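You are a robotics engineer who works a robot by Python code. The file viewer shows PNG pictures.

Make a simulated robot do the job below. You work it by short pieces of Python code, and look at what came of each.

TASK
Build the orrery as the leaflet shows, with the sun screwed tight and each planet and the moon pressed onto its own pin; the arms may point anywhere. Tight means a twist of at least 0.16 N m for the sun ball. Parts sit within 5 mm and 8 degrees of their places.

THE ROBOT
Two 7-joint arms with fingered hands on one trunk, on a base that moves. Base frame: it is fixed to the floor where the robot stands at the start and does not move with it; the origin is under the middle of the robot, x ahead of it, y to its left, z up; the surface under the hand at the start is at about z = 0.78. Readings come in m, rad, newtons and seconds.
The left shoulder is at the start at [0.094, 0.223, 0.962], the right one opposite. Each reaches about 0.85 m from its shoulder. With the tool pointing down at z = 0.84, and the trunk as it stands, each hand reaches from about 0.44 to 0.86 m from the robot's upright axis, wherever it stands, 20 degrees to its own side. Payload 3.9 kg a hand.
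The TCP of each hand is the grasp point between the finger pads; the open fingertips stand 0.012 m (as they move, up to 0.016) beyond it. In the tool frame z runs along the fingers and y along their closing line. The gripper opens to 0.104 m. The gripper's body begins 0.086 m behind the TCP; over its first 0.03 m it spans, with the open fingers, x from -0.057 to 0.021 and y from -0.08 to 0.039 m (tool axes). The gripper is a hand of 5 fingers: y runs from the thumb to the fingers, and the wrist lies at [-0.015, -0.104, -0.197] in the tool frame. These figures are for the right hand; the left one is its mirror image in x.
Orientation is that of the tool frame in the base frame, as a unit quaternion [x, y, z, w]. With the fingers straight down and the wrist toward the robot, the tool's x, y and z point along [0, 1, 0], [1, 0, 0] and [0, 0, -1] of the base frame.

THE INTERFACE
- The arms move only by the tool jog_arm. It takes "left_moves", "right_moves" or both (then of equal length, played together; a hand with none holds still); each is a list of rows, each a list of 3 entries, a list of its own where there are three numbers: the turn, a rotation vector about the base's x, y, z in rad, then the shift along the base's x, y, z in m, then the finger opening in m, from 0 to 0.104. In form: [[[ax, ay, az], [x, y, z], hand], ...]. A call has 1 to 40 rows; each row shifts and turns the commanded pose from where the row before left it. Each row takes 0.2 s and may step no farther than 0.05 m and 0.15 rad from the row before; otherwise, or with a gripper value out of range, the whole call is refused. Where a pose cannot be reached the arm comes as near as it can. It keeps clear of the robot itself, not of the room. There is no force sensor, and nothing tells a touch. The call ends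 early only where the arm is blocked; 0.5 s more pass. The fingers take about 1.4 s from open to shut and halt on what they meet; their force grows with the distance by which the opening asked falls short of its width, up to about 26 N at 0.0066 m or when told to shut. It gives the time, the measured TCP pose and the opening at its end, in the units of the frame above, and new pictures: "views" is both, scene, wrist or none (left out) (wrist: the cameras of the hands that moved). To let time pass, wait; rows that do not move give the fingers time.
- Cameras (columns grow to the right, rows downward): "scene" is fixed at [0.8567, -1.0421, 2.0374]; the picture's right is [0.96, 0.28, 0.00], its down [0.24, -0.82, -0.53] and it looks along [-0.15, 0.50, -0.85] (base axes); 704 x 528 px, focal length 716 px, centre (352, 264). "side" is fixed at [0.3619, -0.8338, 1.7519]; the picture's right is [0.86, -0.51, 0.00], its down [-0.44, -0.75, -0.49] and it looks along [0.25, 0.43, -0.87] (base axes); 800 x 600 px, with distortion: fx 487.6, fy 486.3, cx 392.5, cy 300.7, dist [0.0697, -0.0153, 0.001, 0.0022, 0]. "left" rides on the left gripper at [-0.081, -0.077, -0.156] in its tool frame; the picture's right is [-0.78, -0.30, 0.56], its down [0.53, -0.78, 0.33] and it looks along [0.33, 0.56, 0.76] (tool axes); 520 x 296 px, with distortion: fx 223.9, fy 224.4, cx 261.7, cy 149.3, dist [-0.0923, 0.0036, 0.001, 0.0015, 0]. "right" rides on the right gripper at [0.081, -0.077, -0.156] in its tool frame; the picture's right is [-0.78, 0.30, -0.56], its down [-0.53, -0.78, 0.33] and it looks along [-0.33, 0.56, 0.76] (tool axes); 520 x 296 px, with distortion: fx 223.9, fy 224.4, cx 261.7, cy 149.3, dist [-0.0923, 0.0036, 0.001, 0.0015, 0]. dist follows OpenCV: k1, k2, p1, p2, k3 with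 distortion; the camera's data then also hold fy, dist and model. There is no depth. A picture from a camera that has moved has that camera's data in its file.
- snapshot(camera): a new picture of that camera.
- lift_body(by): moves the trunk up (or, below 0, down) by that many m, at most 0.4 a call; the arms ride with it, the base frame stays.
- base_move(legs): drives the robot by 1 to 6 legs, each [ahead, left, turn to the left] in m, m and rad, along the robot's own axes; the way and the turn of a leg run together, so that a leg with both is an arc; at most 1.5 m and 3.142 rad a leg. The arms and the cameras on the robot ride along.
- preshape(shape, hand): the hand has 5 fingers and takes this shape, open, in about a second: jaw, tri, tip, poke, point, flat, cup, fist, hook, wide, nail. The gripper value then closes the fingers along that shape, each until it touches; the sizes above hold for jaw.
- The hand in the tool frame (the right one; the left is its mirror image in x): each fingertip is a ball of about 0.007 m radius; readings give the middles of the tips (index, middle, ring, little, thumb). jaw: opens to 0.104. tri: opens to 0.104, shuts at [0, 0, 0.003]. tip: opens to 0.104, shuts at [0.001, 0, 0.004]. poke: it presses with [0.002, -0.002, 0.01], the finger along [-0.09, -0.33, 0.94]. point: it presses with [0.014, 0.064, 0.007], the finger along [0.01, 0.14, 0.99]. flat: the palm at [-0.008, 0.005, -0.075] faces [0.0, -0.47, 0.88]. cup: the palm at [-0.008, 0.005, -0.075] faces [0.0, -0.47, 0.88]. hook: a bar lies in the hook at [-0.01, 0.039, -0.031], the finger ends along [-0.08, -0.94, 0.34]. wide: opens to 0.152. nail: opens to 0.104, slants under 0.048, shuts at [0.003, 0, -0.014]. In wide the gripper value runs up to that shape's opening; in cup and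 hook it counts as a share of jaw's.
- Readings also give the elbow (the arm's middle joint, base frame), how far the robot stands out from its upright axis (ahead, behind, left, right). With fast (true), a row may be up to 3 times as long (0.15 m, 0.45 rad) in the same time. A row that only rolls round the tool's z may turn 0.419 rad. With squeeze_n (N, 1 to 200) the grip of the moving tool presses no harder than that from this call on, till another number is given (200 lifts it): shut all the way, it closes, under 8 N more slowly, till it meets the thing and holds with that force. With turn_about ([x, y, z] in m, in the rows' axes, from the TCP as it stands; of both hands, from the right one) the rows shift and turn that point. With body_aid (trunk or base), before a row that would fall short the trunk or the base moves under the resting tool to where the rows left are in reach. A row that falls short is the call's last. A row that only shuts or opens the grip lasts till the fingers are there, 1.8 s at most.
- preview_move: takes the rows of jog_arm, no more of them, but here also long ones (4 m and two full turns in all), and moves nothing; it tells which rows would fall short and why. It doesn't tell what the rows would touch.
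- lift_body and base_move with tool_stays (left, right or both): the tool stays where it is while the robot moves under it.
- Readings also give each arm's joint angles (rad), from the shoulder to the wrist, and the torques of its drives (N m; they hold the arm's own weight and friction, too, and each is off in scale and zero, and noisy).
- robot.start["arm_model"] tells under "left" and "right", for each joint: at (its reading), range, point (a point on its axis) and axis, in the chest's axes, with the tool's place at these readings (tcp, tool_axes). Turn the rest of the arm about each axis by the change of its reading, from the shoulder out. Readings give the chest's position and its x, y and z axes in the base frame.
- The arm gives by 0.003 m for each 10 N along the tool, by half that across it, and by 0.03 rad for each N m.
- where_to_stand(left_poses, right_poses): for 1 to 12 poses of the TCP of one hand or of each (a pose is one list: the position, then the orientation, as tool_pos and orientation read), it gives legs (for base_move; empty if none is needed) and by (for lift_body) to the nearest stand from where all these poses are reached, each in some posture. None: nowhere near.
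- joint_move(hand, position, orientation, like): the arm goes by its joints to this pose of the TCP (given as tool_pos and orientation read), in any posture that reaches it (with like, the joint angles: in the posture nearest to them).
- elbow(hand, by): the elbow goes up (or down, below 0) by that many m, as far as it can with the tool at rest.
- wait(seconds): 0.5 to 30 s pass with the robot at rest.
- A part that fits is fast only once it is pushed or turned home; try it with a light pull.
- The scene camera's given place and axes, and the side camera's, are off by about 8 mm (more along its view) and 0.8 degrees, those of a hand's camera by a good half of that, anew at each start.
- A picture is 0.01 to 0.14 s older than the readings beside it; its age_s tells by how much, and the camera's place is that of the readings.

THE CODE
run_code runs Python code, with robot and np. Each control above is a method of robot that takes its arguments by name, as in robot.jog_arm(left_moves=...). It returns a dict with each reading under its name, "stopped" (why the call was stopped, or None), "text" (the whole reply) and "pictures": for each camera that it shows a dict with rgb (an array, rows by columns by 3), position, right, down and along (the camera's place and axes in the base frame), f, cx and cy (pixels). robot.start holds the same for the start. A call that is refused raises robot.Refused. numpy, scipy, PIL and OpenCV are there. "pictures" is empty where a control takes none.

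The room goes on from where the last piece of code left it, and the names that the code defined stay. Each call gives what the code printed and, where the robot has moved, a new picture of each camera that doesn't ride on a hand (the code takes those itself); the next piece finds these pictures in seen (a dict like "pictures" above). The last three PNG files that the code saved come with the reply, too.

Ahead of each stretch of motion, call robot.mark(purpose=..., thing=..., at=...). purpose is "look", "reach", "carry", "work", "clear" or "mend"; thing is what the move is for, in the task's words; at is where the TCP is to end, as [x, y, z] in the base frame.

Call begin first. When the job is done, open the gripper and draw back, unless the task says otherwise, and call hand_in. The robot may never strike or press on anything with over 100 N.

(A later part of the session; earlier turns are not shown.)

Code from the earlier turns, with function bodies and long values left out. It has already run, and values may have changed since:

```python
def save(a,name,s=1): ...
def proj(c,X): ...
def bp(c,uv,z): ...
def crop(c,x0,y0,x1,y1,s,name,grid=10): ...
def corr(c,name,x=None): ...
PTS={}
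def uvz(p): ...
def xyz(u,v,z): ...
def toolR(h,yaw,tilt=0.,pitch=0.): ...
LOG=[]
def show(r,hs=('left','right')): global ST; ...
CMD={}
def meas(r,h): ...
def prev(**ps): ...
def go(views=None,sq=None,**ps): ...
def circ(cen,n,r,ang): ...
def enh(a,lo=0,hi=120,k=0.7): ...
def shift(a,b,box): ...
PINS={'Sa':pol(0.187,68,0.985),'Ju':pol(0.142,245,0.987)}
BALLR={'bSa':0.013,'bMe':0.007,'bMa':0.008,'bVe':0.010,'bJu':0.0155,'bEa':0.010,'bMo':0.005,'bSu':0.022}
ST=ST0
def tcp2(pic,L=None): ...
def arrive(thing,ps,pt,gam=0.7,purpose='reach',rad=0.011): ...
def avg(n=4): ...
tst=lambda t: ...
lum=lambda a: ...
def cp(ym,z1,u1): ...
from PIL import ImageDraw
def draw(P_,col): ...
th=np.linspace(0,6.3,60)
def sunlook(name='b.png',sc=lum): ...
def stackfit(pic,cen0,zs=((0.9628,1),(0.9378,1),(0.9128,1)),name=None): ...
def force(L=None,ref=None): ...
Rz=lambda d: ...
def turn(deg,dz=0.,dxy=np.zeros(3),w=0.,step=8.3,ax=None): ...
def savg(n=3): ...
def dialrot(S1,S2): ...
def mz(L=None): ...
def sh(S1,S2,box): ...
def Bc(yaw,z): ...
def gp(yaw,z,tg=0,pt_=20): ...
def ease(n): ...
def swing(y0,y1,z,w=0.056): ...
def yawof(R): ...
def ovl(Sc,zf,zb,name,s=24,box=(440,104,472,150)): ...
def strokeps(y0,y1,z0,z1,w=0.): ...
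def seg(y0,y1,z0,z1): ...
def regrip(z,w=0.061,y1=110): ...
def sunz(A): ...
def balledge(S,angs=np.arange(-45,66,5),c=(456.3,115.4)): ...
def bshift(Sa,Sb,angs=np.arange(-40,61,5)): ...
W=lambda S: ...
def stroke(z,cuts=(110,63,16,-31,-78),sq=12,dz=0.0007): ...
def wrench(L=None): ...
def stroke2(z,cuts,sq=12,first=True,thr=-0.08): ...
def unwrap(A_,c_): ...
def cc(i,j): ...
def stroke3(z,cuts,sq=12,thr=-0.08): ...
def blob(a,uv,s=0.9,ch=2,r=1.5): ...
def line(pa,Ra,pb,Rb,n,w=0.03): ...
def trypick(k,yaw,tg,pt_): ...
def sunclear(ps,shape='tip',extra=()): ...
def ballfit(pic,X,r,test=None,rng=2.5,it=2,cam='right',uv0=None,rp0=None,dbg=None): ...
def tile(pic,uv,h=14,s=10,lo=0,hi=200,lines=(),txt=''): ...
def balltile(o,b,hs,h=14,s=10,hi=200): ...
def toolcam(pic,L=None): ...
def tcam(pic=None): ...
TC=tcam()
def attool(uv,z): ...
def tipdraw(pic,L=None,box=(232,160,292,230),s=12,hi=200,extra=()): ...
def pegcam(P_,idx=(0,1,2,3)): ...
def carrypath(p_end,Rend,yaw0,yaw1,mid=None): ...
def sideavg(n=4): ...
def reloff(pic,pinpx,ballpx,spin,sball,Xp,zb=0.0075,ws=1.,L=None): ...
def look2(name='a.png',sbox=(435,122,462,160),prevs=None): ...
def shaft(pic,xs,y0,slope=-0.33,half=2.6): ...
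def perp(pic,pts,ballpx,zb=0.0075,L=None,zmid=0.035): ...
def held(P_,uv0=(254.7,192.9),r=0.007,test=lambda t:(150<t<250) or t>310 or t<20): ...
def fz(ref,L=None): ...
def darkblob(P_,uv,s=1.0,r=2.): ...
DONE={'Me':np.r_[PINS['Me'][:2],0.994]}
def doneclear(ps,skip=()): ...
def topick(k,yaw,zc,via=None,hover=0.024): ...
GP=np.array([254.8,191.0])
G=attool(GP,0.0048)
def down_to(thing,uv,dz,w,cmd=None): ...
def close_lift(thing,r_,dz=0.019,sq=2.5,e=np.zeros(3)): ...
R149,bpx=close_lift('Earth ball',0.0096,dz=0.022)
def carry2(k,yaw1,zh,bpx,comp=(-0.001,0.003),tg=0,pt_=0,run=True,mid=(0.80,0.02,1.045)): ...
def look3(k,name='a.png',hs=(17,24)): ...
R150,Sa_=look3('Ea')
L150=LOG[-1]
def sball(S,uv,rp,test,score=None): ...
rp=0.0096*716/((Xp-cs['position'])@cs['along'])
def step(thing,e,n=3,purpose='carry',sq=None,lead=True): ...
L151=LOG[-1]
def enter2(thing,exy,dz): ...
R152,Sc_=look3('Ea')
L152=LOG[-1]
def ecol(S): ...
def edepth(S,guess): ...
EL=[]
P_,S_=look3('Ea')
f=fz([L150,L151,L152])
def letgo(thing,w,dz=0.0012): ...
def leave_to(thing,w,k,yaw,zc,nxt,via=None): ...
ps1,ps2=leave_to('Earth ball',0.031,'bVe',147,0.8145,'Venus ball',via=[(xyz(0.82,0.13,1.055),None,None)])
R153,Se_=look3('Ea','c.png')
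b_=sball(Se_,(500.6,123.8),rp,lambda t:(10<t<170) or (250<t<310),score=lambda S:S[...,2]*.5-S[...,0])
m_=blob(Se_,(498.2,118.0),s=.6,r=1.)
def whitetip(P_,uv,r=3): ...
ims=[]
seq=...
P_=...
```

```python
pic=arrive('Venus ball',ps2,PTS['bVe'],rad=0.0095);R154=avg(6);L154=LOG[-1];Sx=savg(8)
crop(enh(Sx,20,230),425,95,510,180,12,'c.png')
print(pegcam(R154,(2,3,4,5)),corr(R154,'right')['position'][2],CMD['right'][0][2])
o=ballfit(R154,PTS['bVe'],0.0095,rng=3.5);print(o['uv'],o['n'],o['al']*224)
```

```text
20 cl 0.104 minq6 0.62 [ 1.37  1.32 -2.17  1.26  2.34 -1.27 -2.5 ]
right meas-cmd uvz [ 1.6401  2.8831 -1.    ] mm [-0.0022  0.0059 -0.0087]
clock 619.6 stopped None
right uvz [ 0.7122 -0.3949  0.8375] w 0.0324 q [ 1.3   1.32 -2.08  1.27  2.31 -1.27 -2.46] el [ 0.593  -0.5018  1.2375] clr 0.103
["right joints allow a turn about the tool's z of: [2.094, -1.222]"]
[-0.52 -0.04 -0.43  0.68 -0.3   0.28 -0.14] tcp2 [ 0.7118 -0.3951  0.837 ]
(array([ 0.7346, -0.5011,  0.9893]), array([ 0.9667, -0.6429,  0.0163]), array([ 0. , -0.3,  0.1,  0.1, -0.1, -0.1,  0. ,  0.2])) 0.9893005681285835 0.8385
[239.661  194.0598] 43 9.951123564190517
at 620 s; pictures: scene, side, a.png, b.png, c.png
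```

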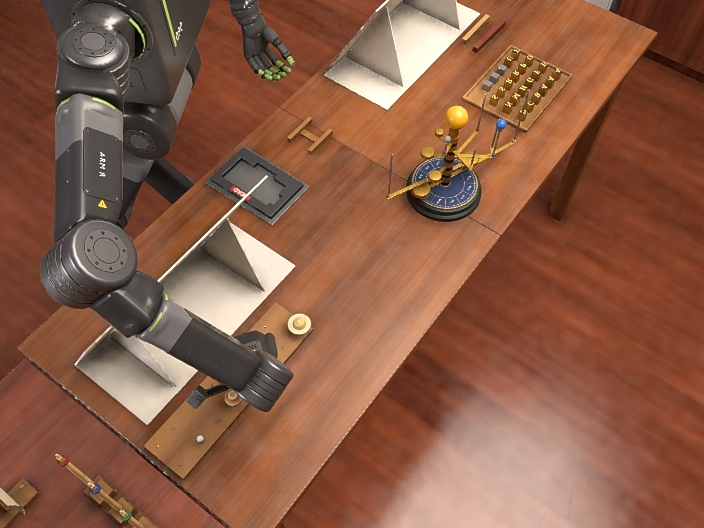

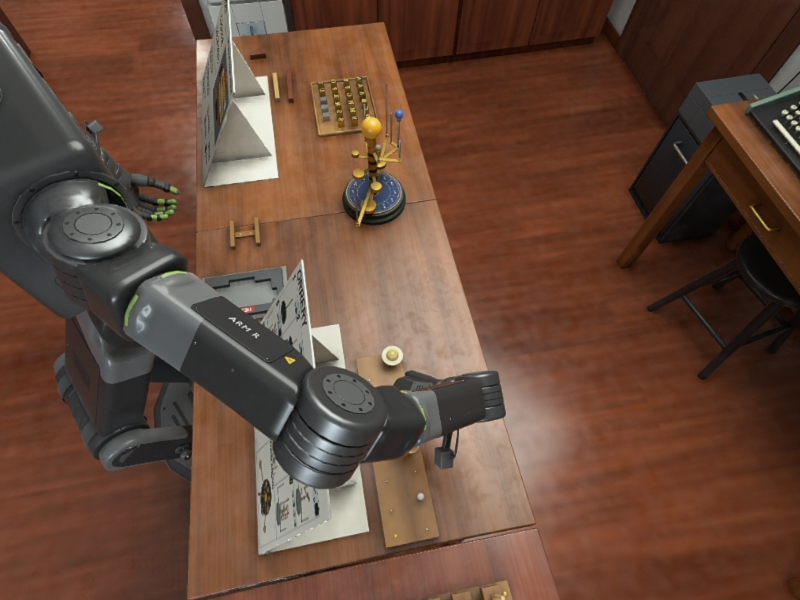

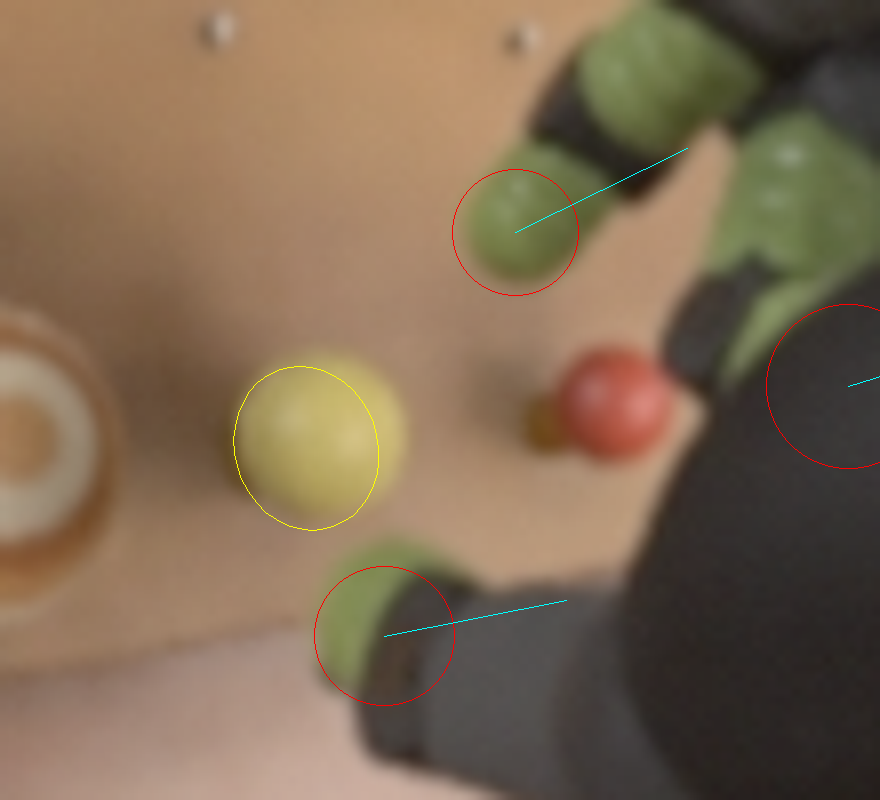

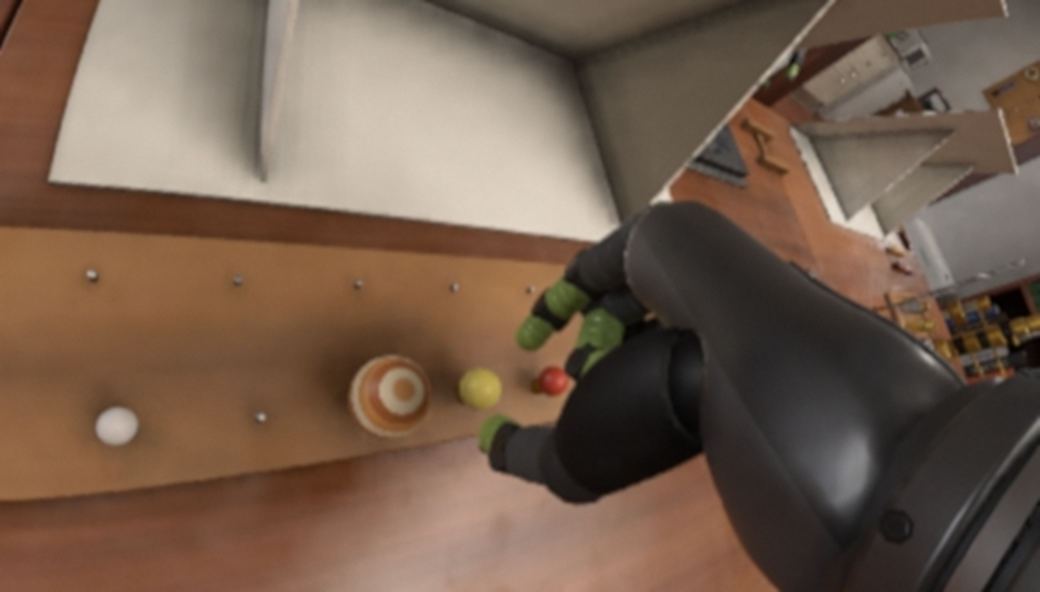

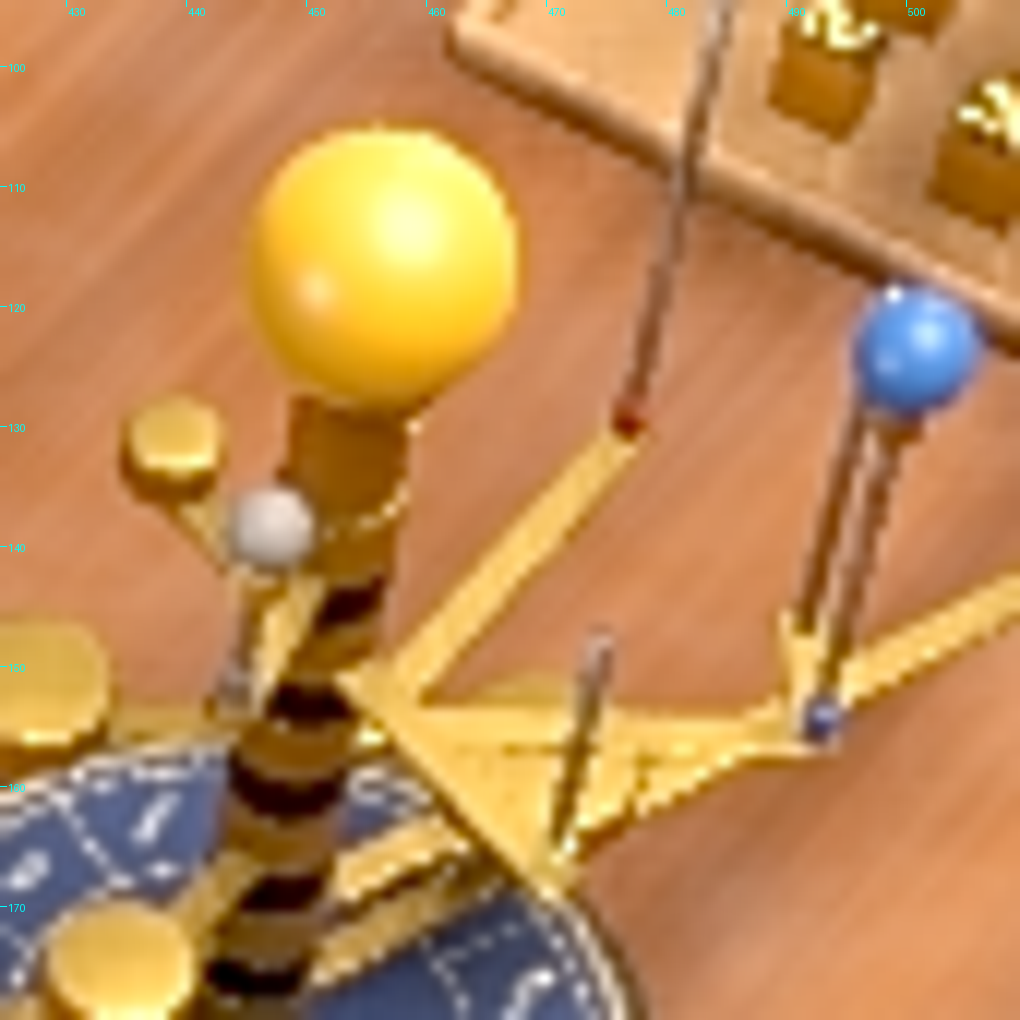

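```python
R155=down_to('Venus ball',o['uv'],0.0250,0.028,0.0241);L155=LOG[-1];print(pegcam(R155,(2,3,4,5)))
p,R=meas(ST,'right');o=ballfit(R155,p+R@G,0.0095,rng=3,uv0=GP);eo=attool(o['uv'],0.0048)-G;print(o['uv'],o['n'],eo*1000,o['al']*224)
save(tipdraw(R155,extra=[(o['pts'],(0,255,255))]),'b.png')
if np.linalg.norm(eo)<0.0012 and abs(pegcam(R155,(2,3,4,5))[0][2]-0.9642)<0.0013:
    R156,bpx=close_lift('Venus ball',0.0095,dz=0.022);L156=LOG[-1]
```

```text
[ -2.1076  -0.4566 -24.1   ]
right meas-cmd uvz [-1.2248  3.5493 -1.8   ] mm [-0.0022  0.0059 -0.0087]
clock 620.7 stopped None
right uvz [ 0.7073 -0.3947  0.8126] w 0.0283 q [ 1.23  1.28 -2.08  1.22  2.35 -1.23 -2.51] el [ 0.6043 -0.4968  1.231 ] clr 0.093
["right joints allow a turn about the tool's z of: [2.269, -1.222]"]
[0.0, 0.0211, 0.0035] [-0.0002, -0.0225, 0.0028] cam z 0.9652
(array([ 0.731 , -0.5009,  0.9657]), array([1.5985, 0.0561, 0.4819]), array([-0.2,  0.3,  0.3, -0.1, -0.1, -0.2, -0. , -0. ]))
[254.0803 193.2498] 48 [-0.0593 -2.1148  0.    ] 11.064452183178826
at 621 s; pictures: scene, side, b.png
```

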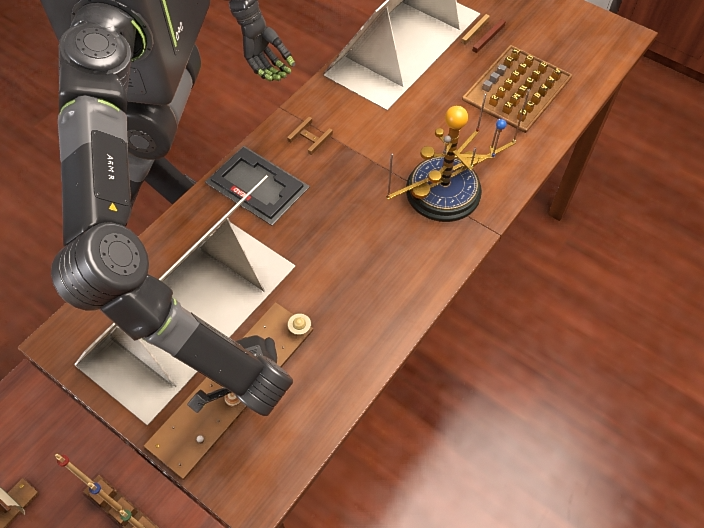

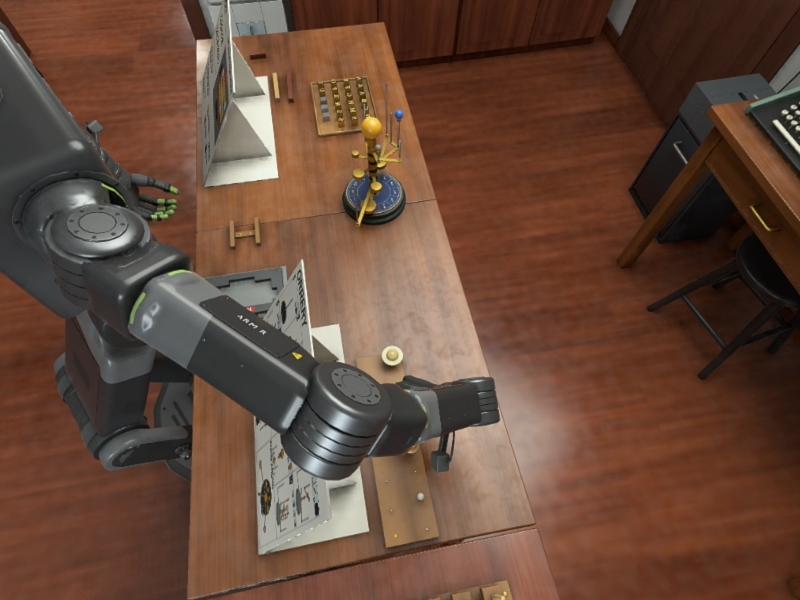

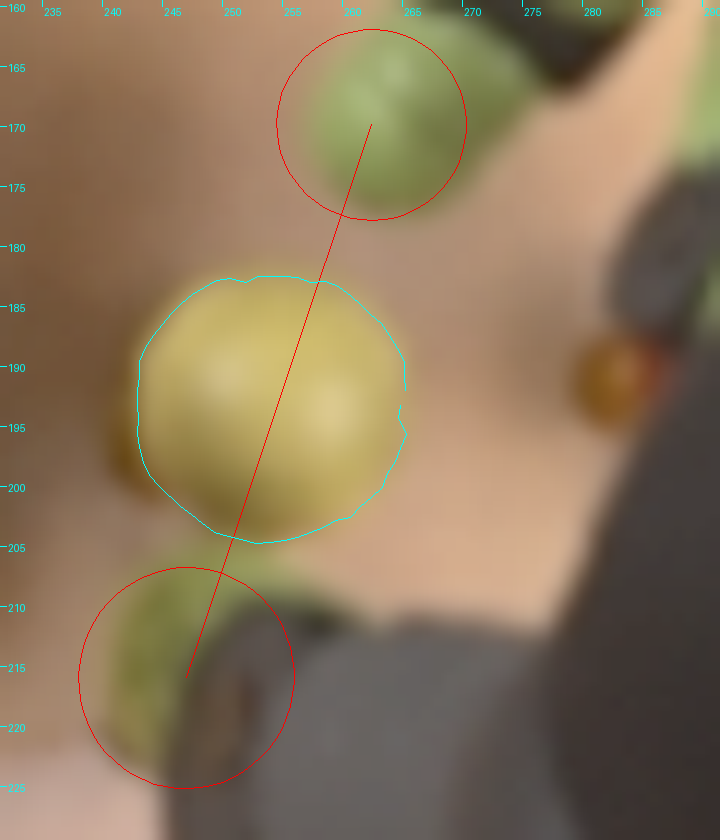

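```python
R156,bpx=close_lift('Venus ball',0.0095,dz=0.022,e=np.array([-0.0004,-0.0013,0.001]));L156=LOG[-1]
BALLR.pop('bVe')
for yaw in (55,70,85):
    Rg=toolR('right',yaw,0,0);pe=np.r_[(PINS['Ve']-Rg@G)[:2],0.998];print(yaw,doneclear([(pe,Rg,0.016),(pe,Rg,0.031),(pe+[0,0,.02],Rg,0.031)]).round(3))
ps=carry2('Ve',70,1.022,bpx,comp=(-0.002,0.003))
```

```text
right meas-cmd uvz [-0.0804  3.3258 -1.2   ] mm [-0.0022  0.0059 -0.0087]
clock 622.2 stopped None
right uvz [ 0.7097 -0.3953  0.8122] w 0.013 q [ 1.22  1.27 -2.08  1.21  2.36 -1.23 -2.52] el [ 0.6017 -0.4908  1.2256] clr 0.093
["right joints allow a turn about the tool's z of: [1.222, -1.222]"]
ball px [255.33 192.43] 24 11.38
right meas-cmd uvz [ 0.2954  3.4628 -0.9   ] mm [-0.0037  0.0047 -0.0087]
clock 623.7 stopped None
right uvz [ 0.7101 -0.3952  0.8345] w 0.0113 q [ 1.27  1.32 -2.06  1.27  2.31 -1.27 -2.46] el [ 0.5944 -0.501   1.2389] clr 0.100
["right joints allow a turn about the tool's z of: [2.094, -1.222]"]
ball px [254.31 193.16] 27 10.98
[0.0011, 0.0114, 0.0041] [0.0, -0.0161, 0.0035]
55 [0.023 0.021 0.027]
70 [0.029 0.027 0.032]
85 [0.03  0.029 0.032]
20 cl 0.105 q6 0.49 cam 0.083 [ 1.8   0.27 -2.22  1.19  2.03 -0.49  0.01] pins 0.029 done 0.038 (0.0278, 'bJu', 3, 0) jm 0.34
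at 624 s; pictures: scene, side, a.png
```

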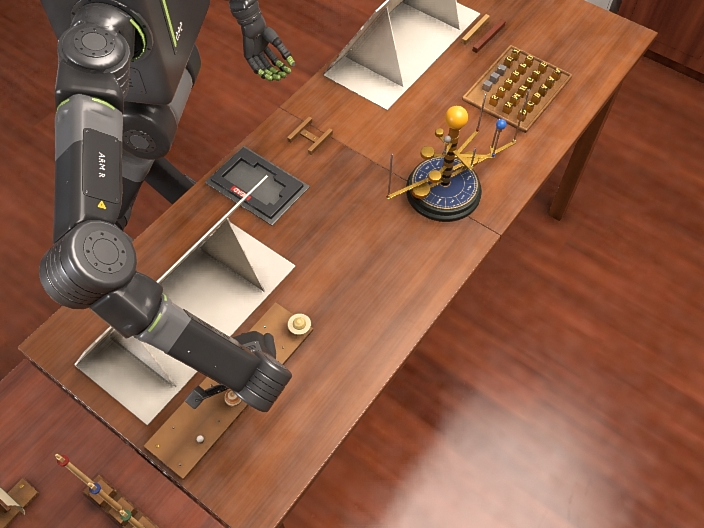

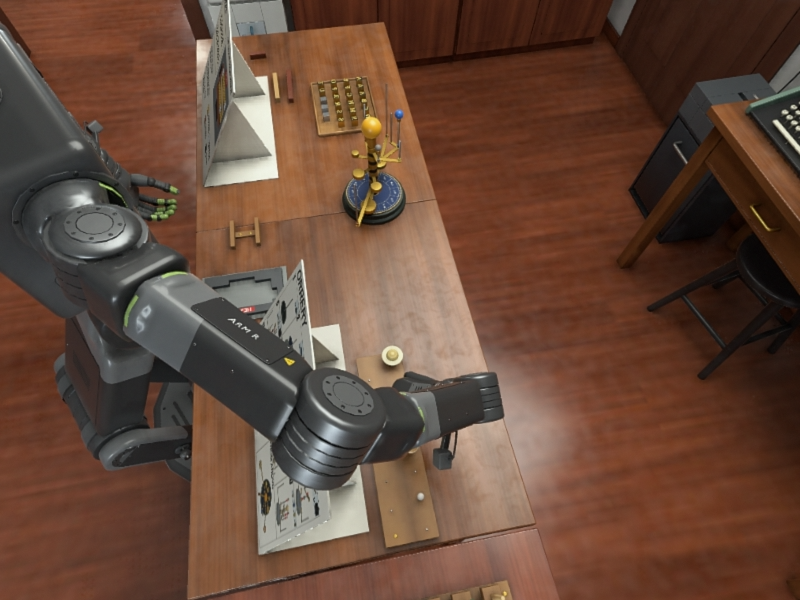

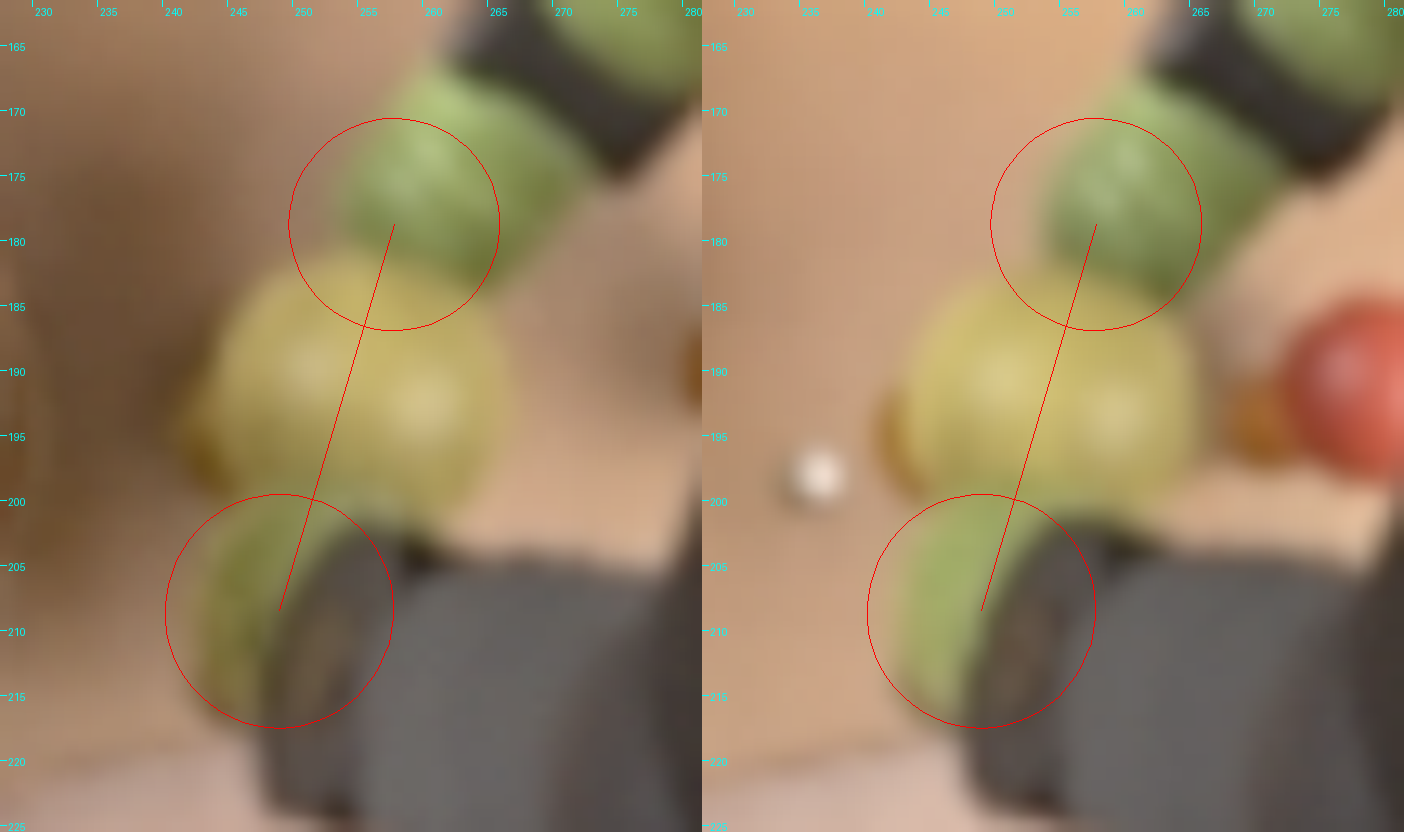

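```python
r=robot.wait(seconds=1.0);show(r,['right']);R157=avg(6);L157=LOG[-1];bpx=held(R157,GP,0.0095);print(shift(R156,R157,(240,184,268,199)))
def socketdraw(P_,bpx,rb,zb,tilts=((0,0),),box=(234,178,270,208),s=22,hi=220):
    b=attool(bpx,zb);im=crop(enh(P_['rgb'].astype(float),0,hi),*box,s,None,grid=5);d=ImageDraw.Draw(im);T=lambda X:[tuple(x) for x in (proj(TC,X)-box[:2]+.5)*s]
    dv=b-TC['position'];d.line(T(circ(b,dv/np.linalg.norm(dv),rb,th)),fill=(255,0,0))
    for (tx,ty),col in zip(tilts,[(0,255,0),(0,255,255),(255,0,255)]):
        n=np.array([np.tan(np.radians(tx)),np.tan(np.radians(ty)),1]);n/=np.linalg.norm(n);d.line(T(circ(b+n*(rb+0.0075),n,0.004,th)),fill=col)
    return np.array(im)
save(np.hstack([socketdraw(R157,bpx,0.0095,0.007,((0,0),(0,6))),socketdraw(R149,(255.0,191.4),0.0096,0.0048)]),'a.png')
```

```text
clock 624.7 stopped None
right uvz [ 0.7101 -0.3952  0.8343] w 0.0113 q [ 1.27  1.32 -2.06  1.27  2.31 -1.27 -2.46] el [ 0.5944 -0.501   1.2389] clr 0.100
ball px [254.32 193.1 ] 28 11.0
[-0.0045  0.027 ]
at 625 s; pictures: scene, side, a.png
```

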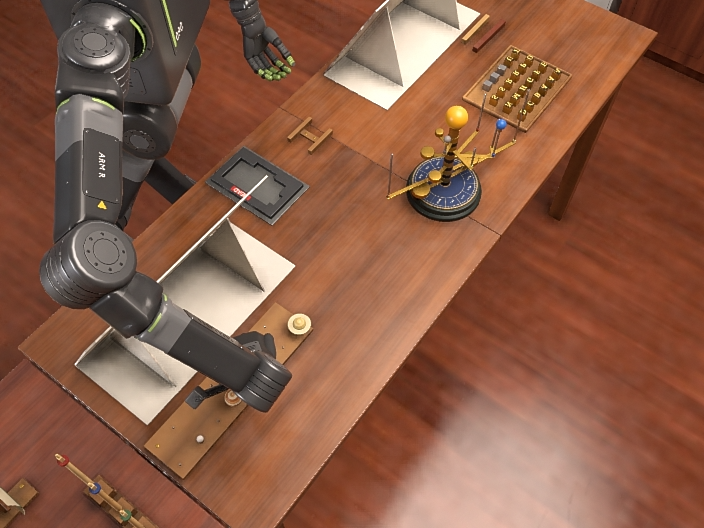

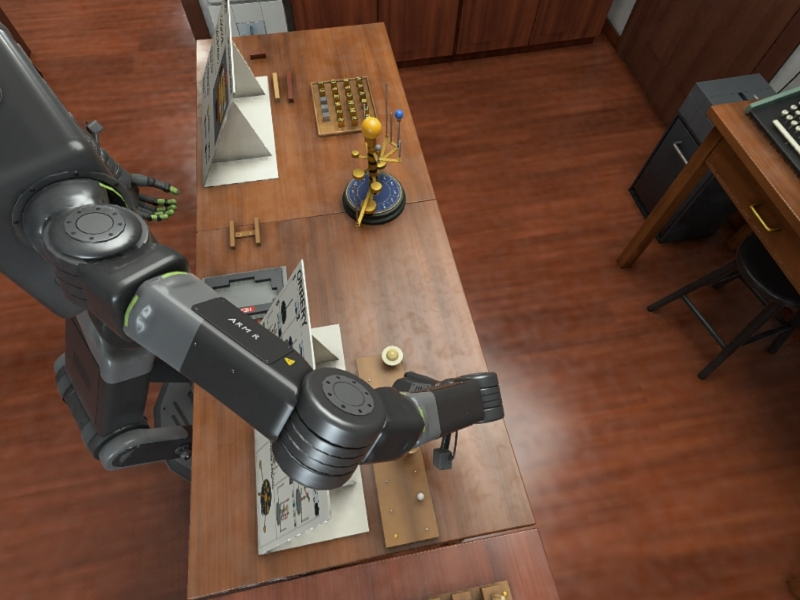

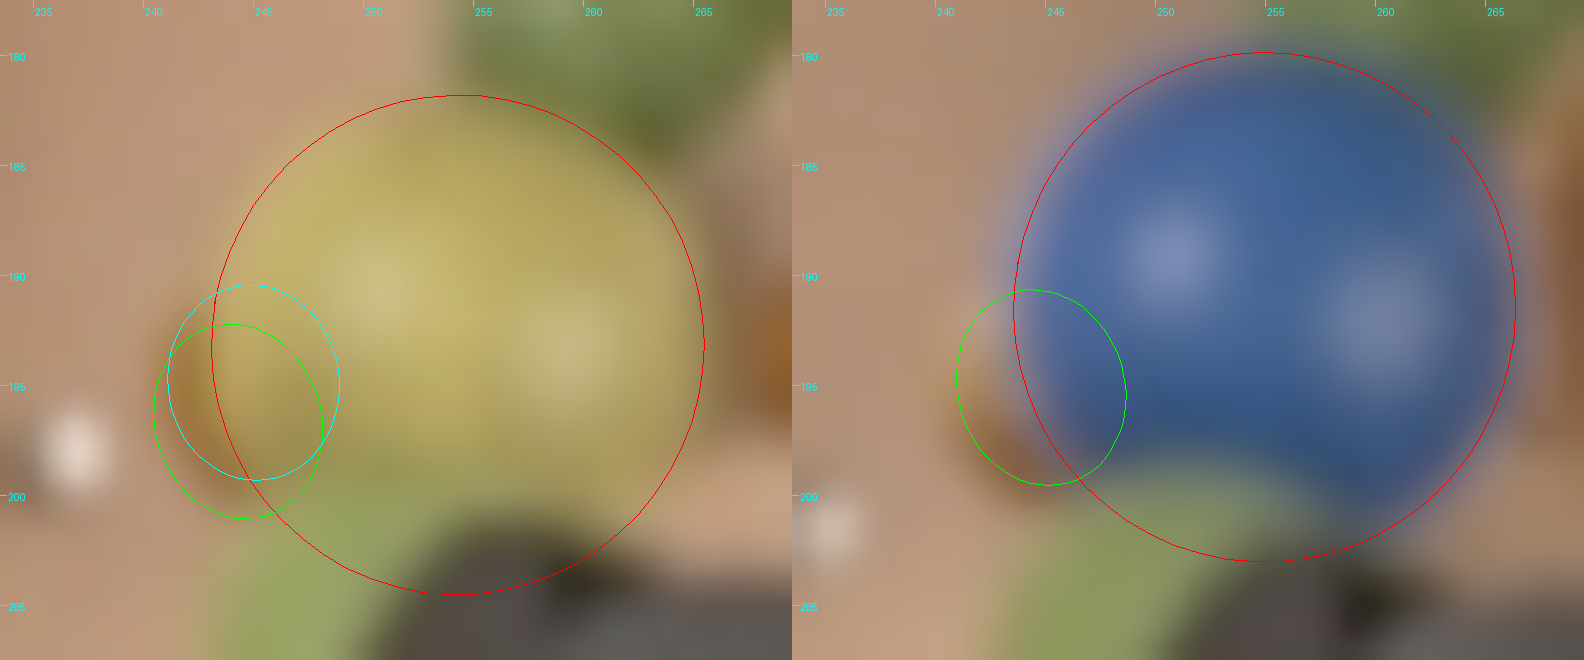

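```python
ps=carry2('Ve',70,1.023,bpx,comp=(-0.002,0.003),pt_=3)
robot.mark(purpose='carry',thing='Venus ball',at=ps[-1][0].tolist())
r=go(right=ps);R158,Sa_=look3('Ve');L158=LOG[-1];bpx=held(R158,GP,0.0095);print(uvz(tcp2(R158)[1]))
```

```text
20 cl 0.105 q6 0.57 cam 0.083 [ 1.79  0.24 -2.21  1.13  2.06 -0.57 -0.02] pins 0.029 done 0.038 (0.0278, 'bJu', 3, 0) jm 0.36
right meas-cmd uvz [-0.7313  2.6952 -2.1   ] mm [ 0.0011  0.0019 -0.0063]
clock 629.9 stopped None
right uvz [0.8058 0.1761 1.0209] w 0.0113 q [ 1.81  0.25 -2.21  1.16  2.05 -0.57  0.01] el [ 0.6772 -0.1753  1.3342] clr 0.202
["right joints allow a turn about the tool's z of: [1.92, -0.698]"]
ball px [254.17 193.59] 21 10.99
[0.8048 0.1767 1.0211]
at 630 s; pictures: scene, side, a.png
```

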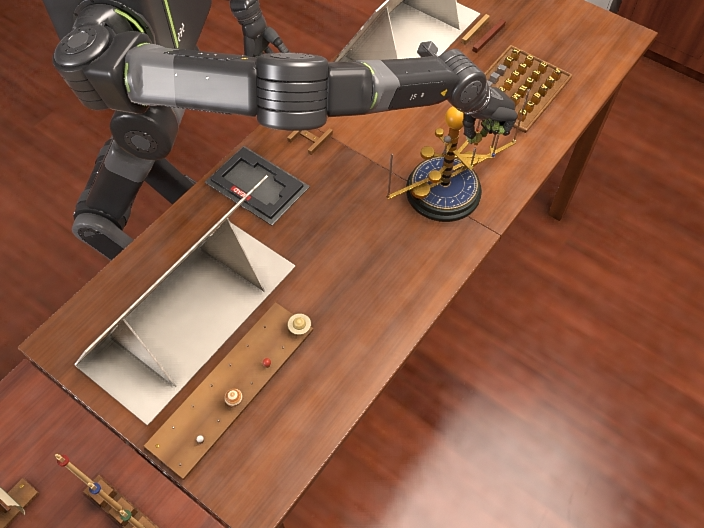

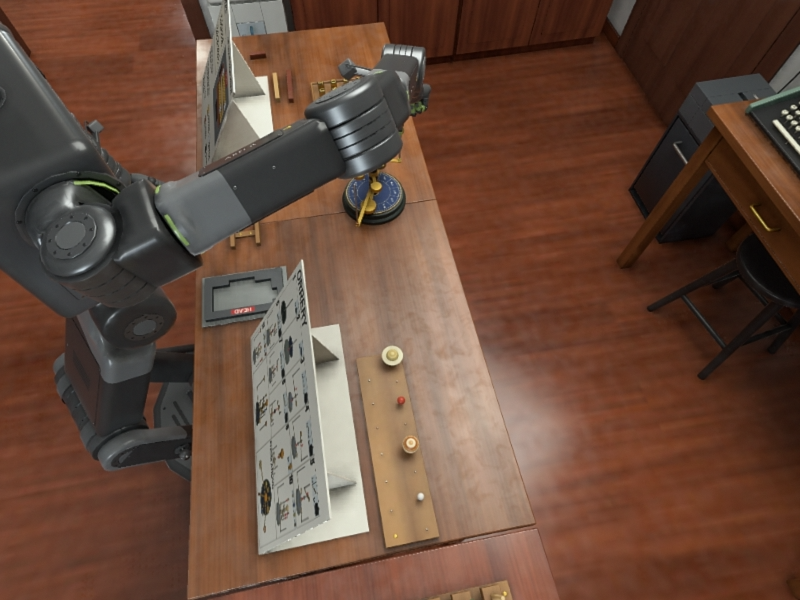

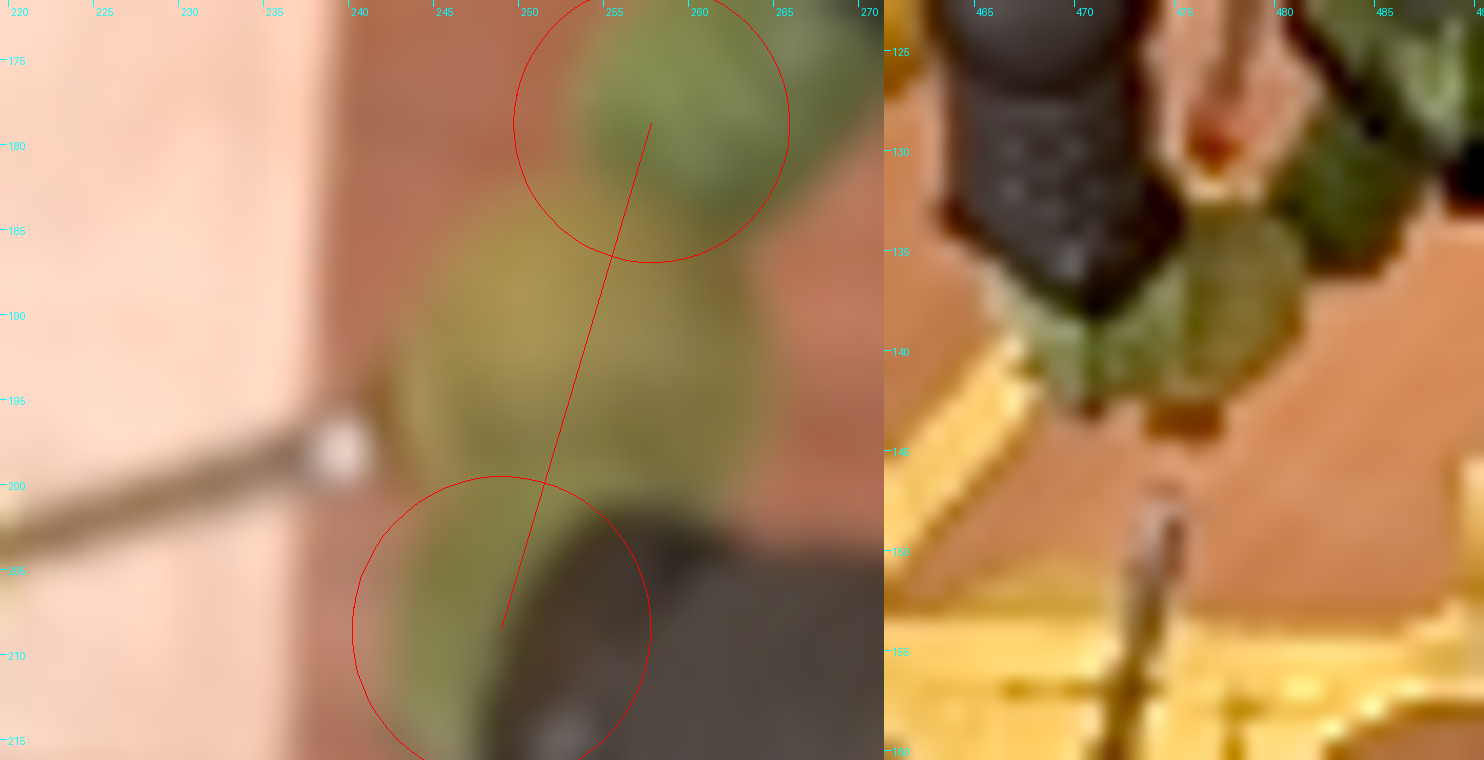

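```python
bpx=np.array([254.3,193.2]);print(perp(R158,shaft(R158,np.arange(224,234.1,1),202.6,slope=-.3),bpx,zb=.007))
step('Venus ball',(-0.1,0.4,-9.3))
R159,Sb_=look3('Ve');L159=LOG[-1];held(R159,GP,0.0095)
P2=shaft(R159,np.arange(227,235.1,1),201.2,slope=-.3);print(P2[:,1].round(2));m,n=perp(R159,P2,bpx,zb=.007)
```

```text
move uv mm [ 0.27 -0.75  0.  ] dir [-0.35  0.94 -0.  ]
(array([ 0.    , -0.0008,  0.    ]), array([-0.0035,  1.    , -0.    ]))
right meas-cmd uvz [-0.7683  2.671  -2.6   ] mm [ 0.0011  0.0019 -0.0063]
clock 630.8 stopped None
right uvz [0.8057 0.1764 1.0111] w 0.0113 q [ 1.79  0.25 -2.21  1.15  2.04 -0.56  0.  ] el [ 0.6762 -0.1772  1.3294] clr 0.199
["right joints allow a turn about the tool's z of: [1.92, -0.698]"]
ball px [254.28 193.2 ] 22 10.78
[200.74 200.47 200.15 199.82 199.54 199.27 199.01 198.78 198.45]
move uv mm [-0.01  0.02  0.  ] dir [-0.35  0.94  0.  ]
at 631 s; pictures: scene, side, a.png
```

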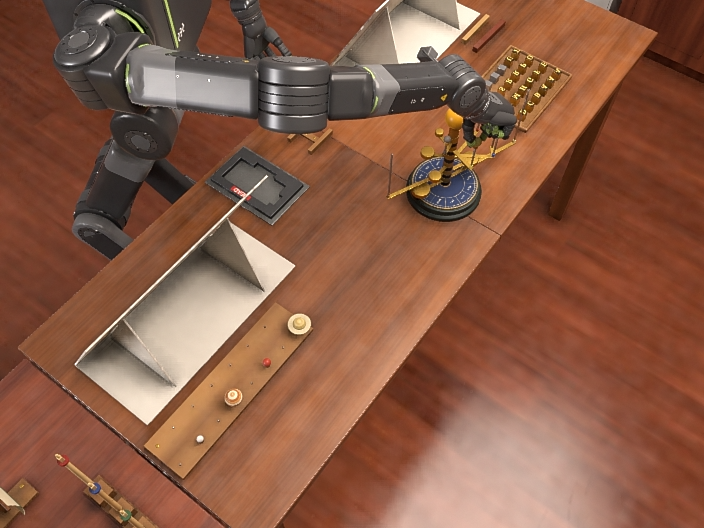

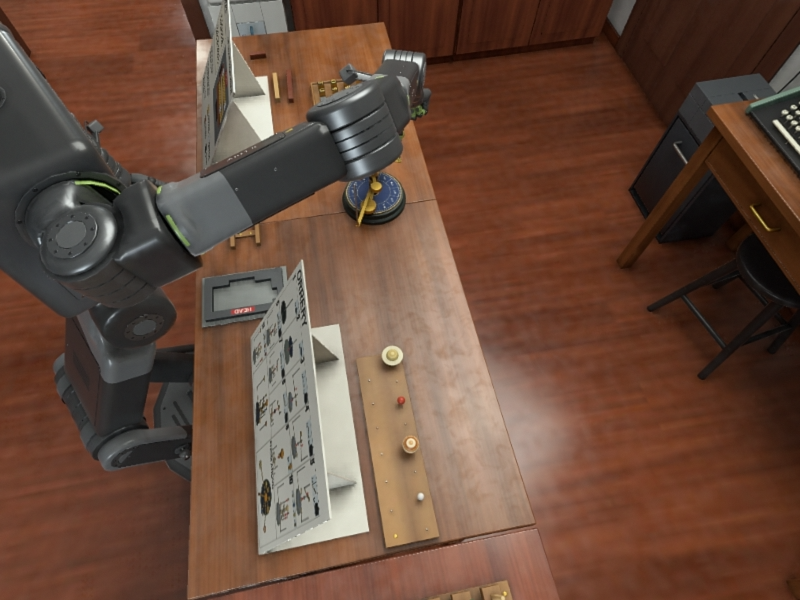

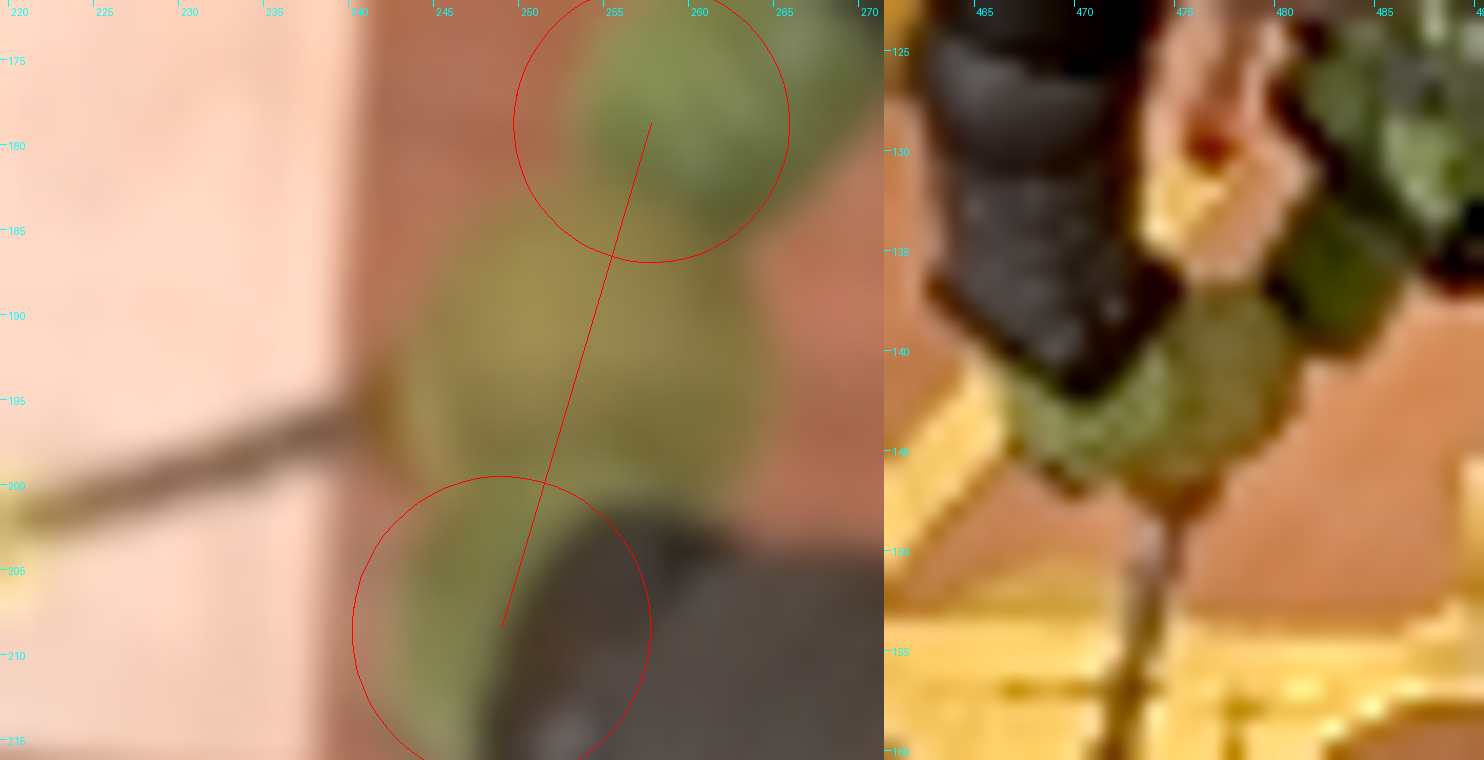

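```python
enter2('Venus ball',(0,0),10.0)
R160,Sc_=look3('Ve');L160=LOG[-1];held(R160,GP,0.0095);print(fz([L158,L159]))
P2=shaft(R160,np.arange(231,237.1,1),199.5,slope=-.3);print(P2[:,1].round(2));m,n=perp(R160,P2,bpx,zb=.007)
```

```text
right meas-cmd uvz [ 0.3513  2.2277 -1.6   ] mm [ 0.0011  0.0019 -0.0063]
clock 632.2 stopped None
right uvz [0.8068 0.176  1.0021] w 0.0113 q [ 1.77  0.24 -2.21  1.14  2.03 -0.55  0.01] el [ 0.678  -0.1745  1.3211] clr 0.196
["right joints allow a turn about the tool's z of: [1.92, -0.698]"]
ball px [253.06 195.34] 12 12.14
[-0.1 -0.2  0.5]
[199.5  199.23 198.97 198.7  198.42 198.06 197.66]
move uv mm [-0.04  0.12  0.  ] dir [-0.35  0.94  0.  ]
at 632 s; pictures: scene, side, a.png
```

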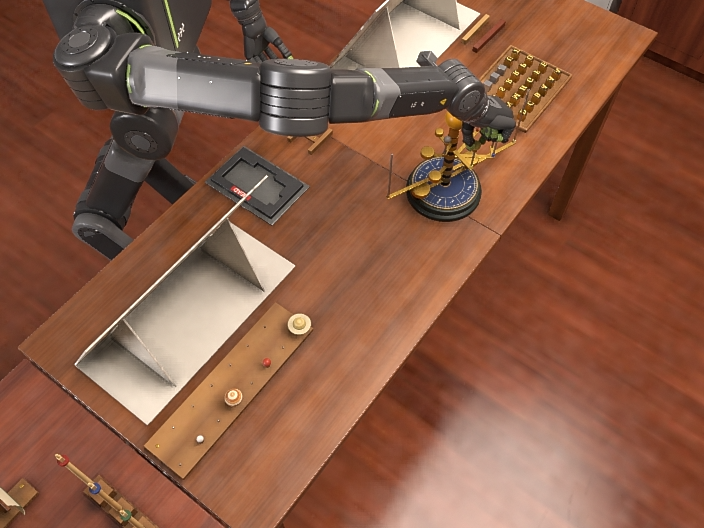

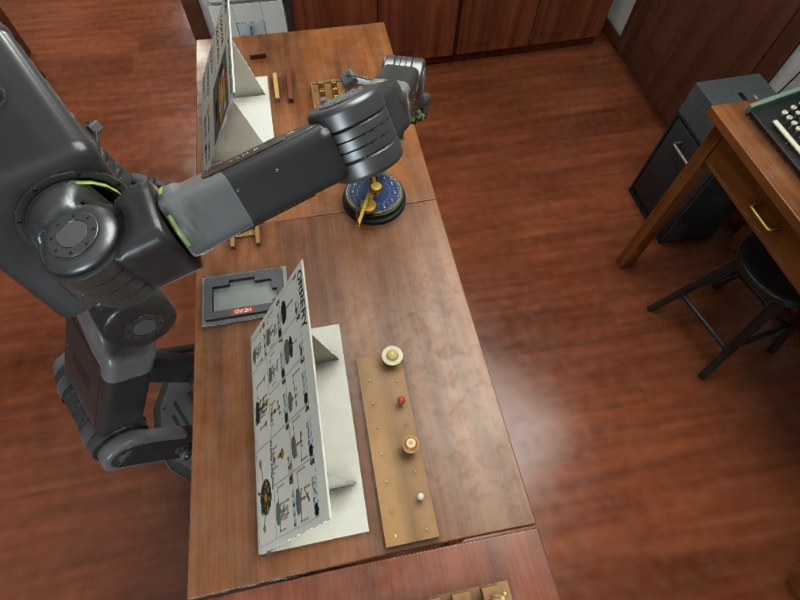

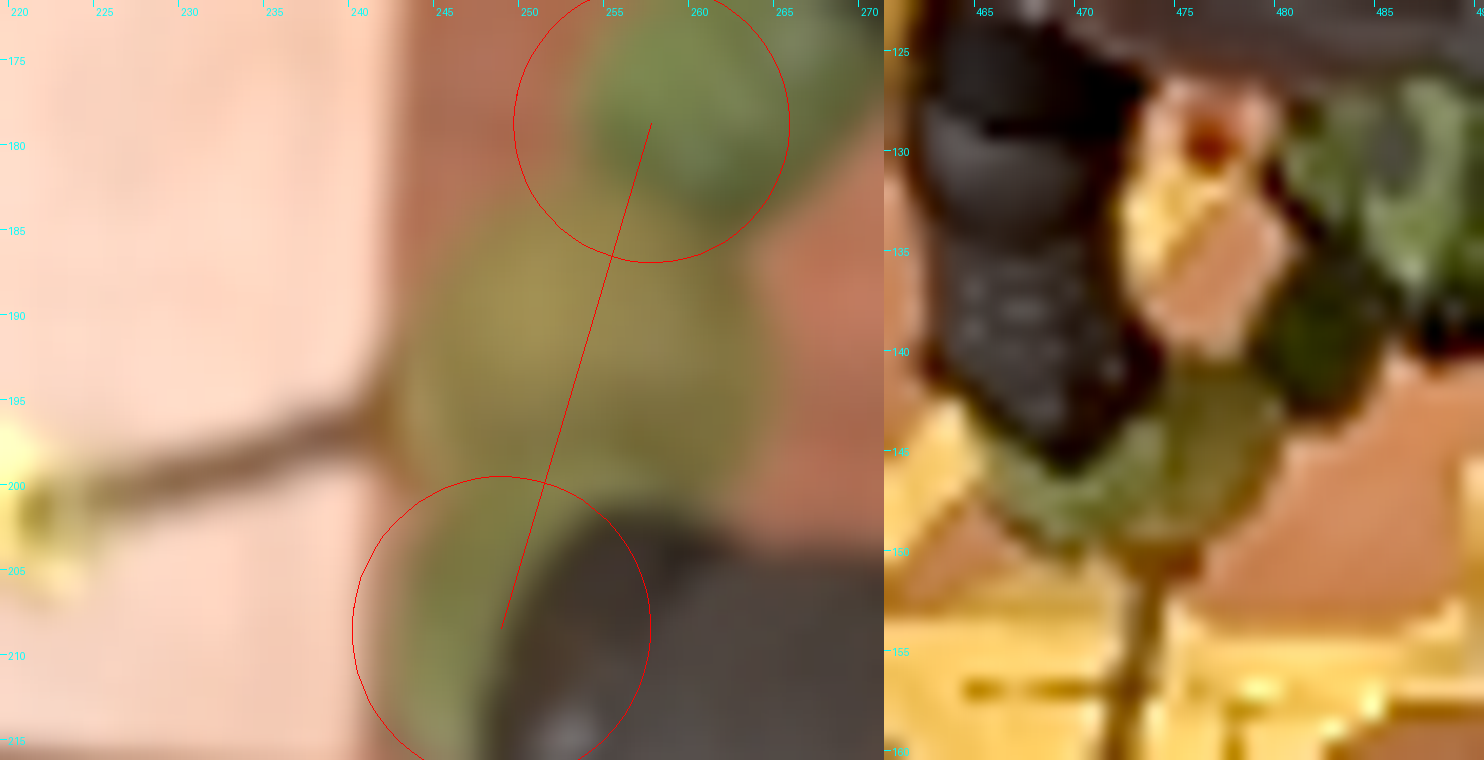

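```python
def press(thing,dz,sq=6,exy=(0,0)):
    p0,Rc,_=CMD['right'];e=xyz(exy[0]/1000,exy[1]/1000,-dz/1000);robot.mark(purpose='work',thing=thing+' (press home)',at=(p0+e).tolist())
    return go(right=[(p0+e*k,Rc,0.0) for k in (.25,.6,1)],sq=sq)
press('Venus ball',4.2,exy=(0.4,-0.1))
R161,Sd_=look3('Ve');L161=LOG[-1];print(fz([L158,L159,L160]),darkblob(R160,(221.7,201.8)),darkblob(R161,(222.3,201.8)))
```

```text
right meas-cmd uvz [ 1.473  1.073 -0.4  ] mm [ 0.0031  0.0019 -0.0082]
clock 633.3 stopped None
right uvz [0.8083 0.1747 0.9991] w 0.0118 q [ 1.77  0.24 -2.21  1.14  2.03 -0.54  0.01] el [ 0.6743 -0.1738  1.3218] clr 0.195
["right joints allow a turn about the tool's z of: [1.92, -0.698]"]
[ 1.5 -0.6  3.4] [222.  201.6] [224.25 200.5 ]
at 633 s; pictures: scene, side, a.png
```

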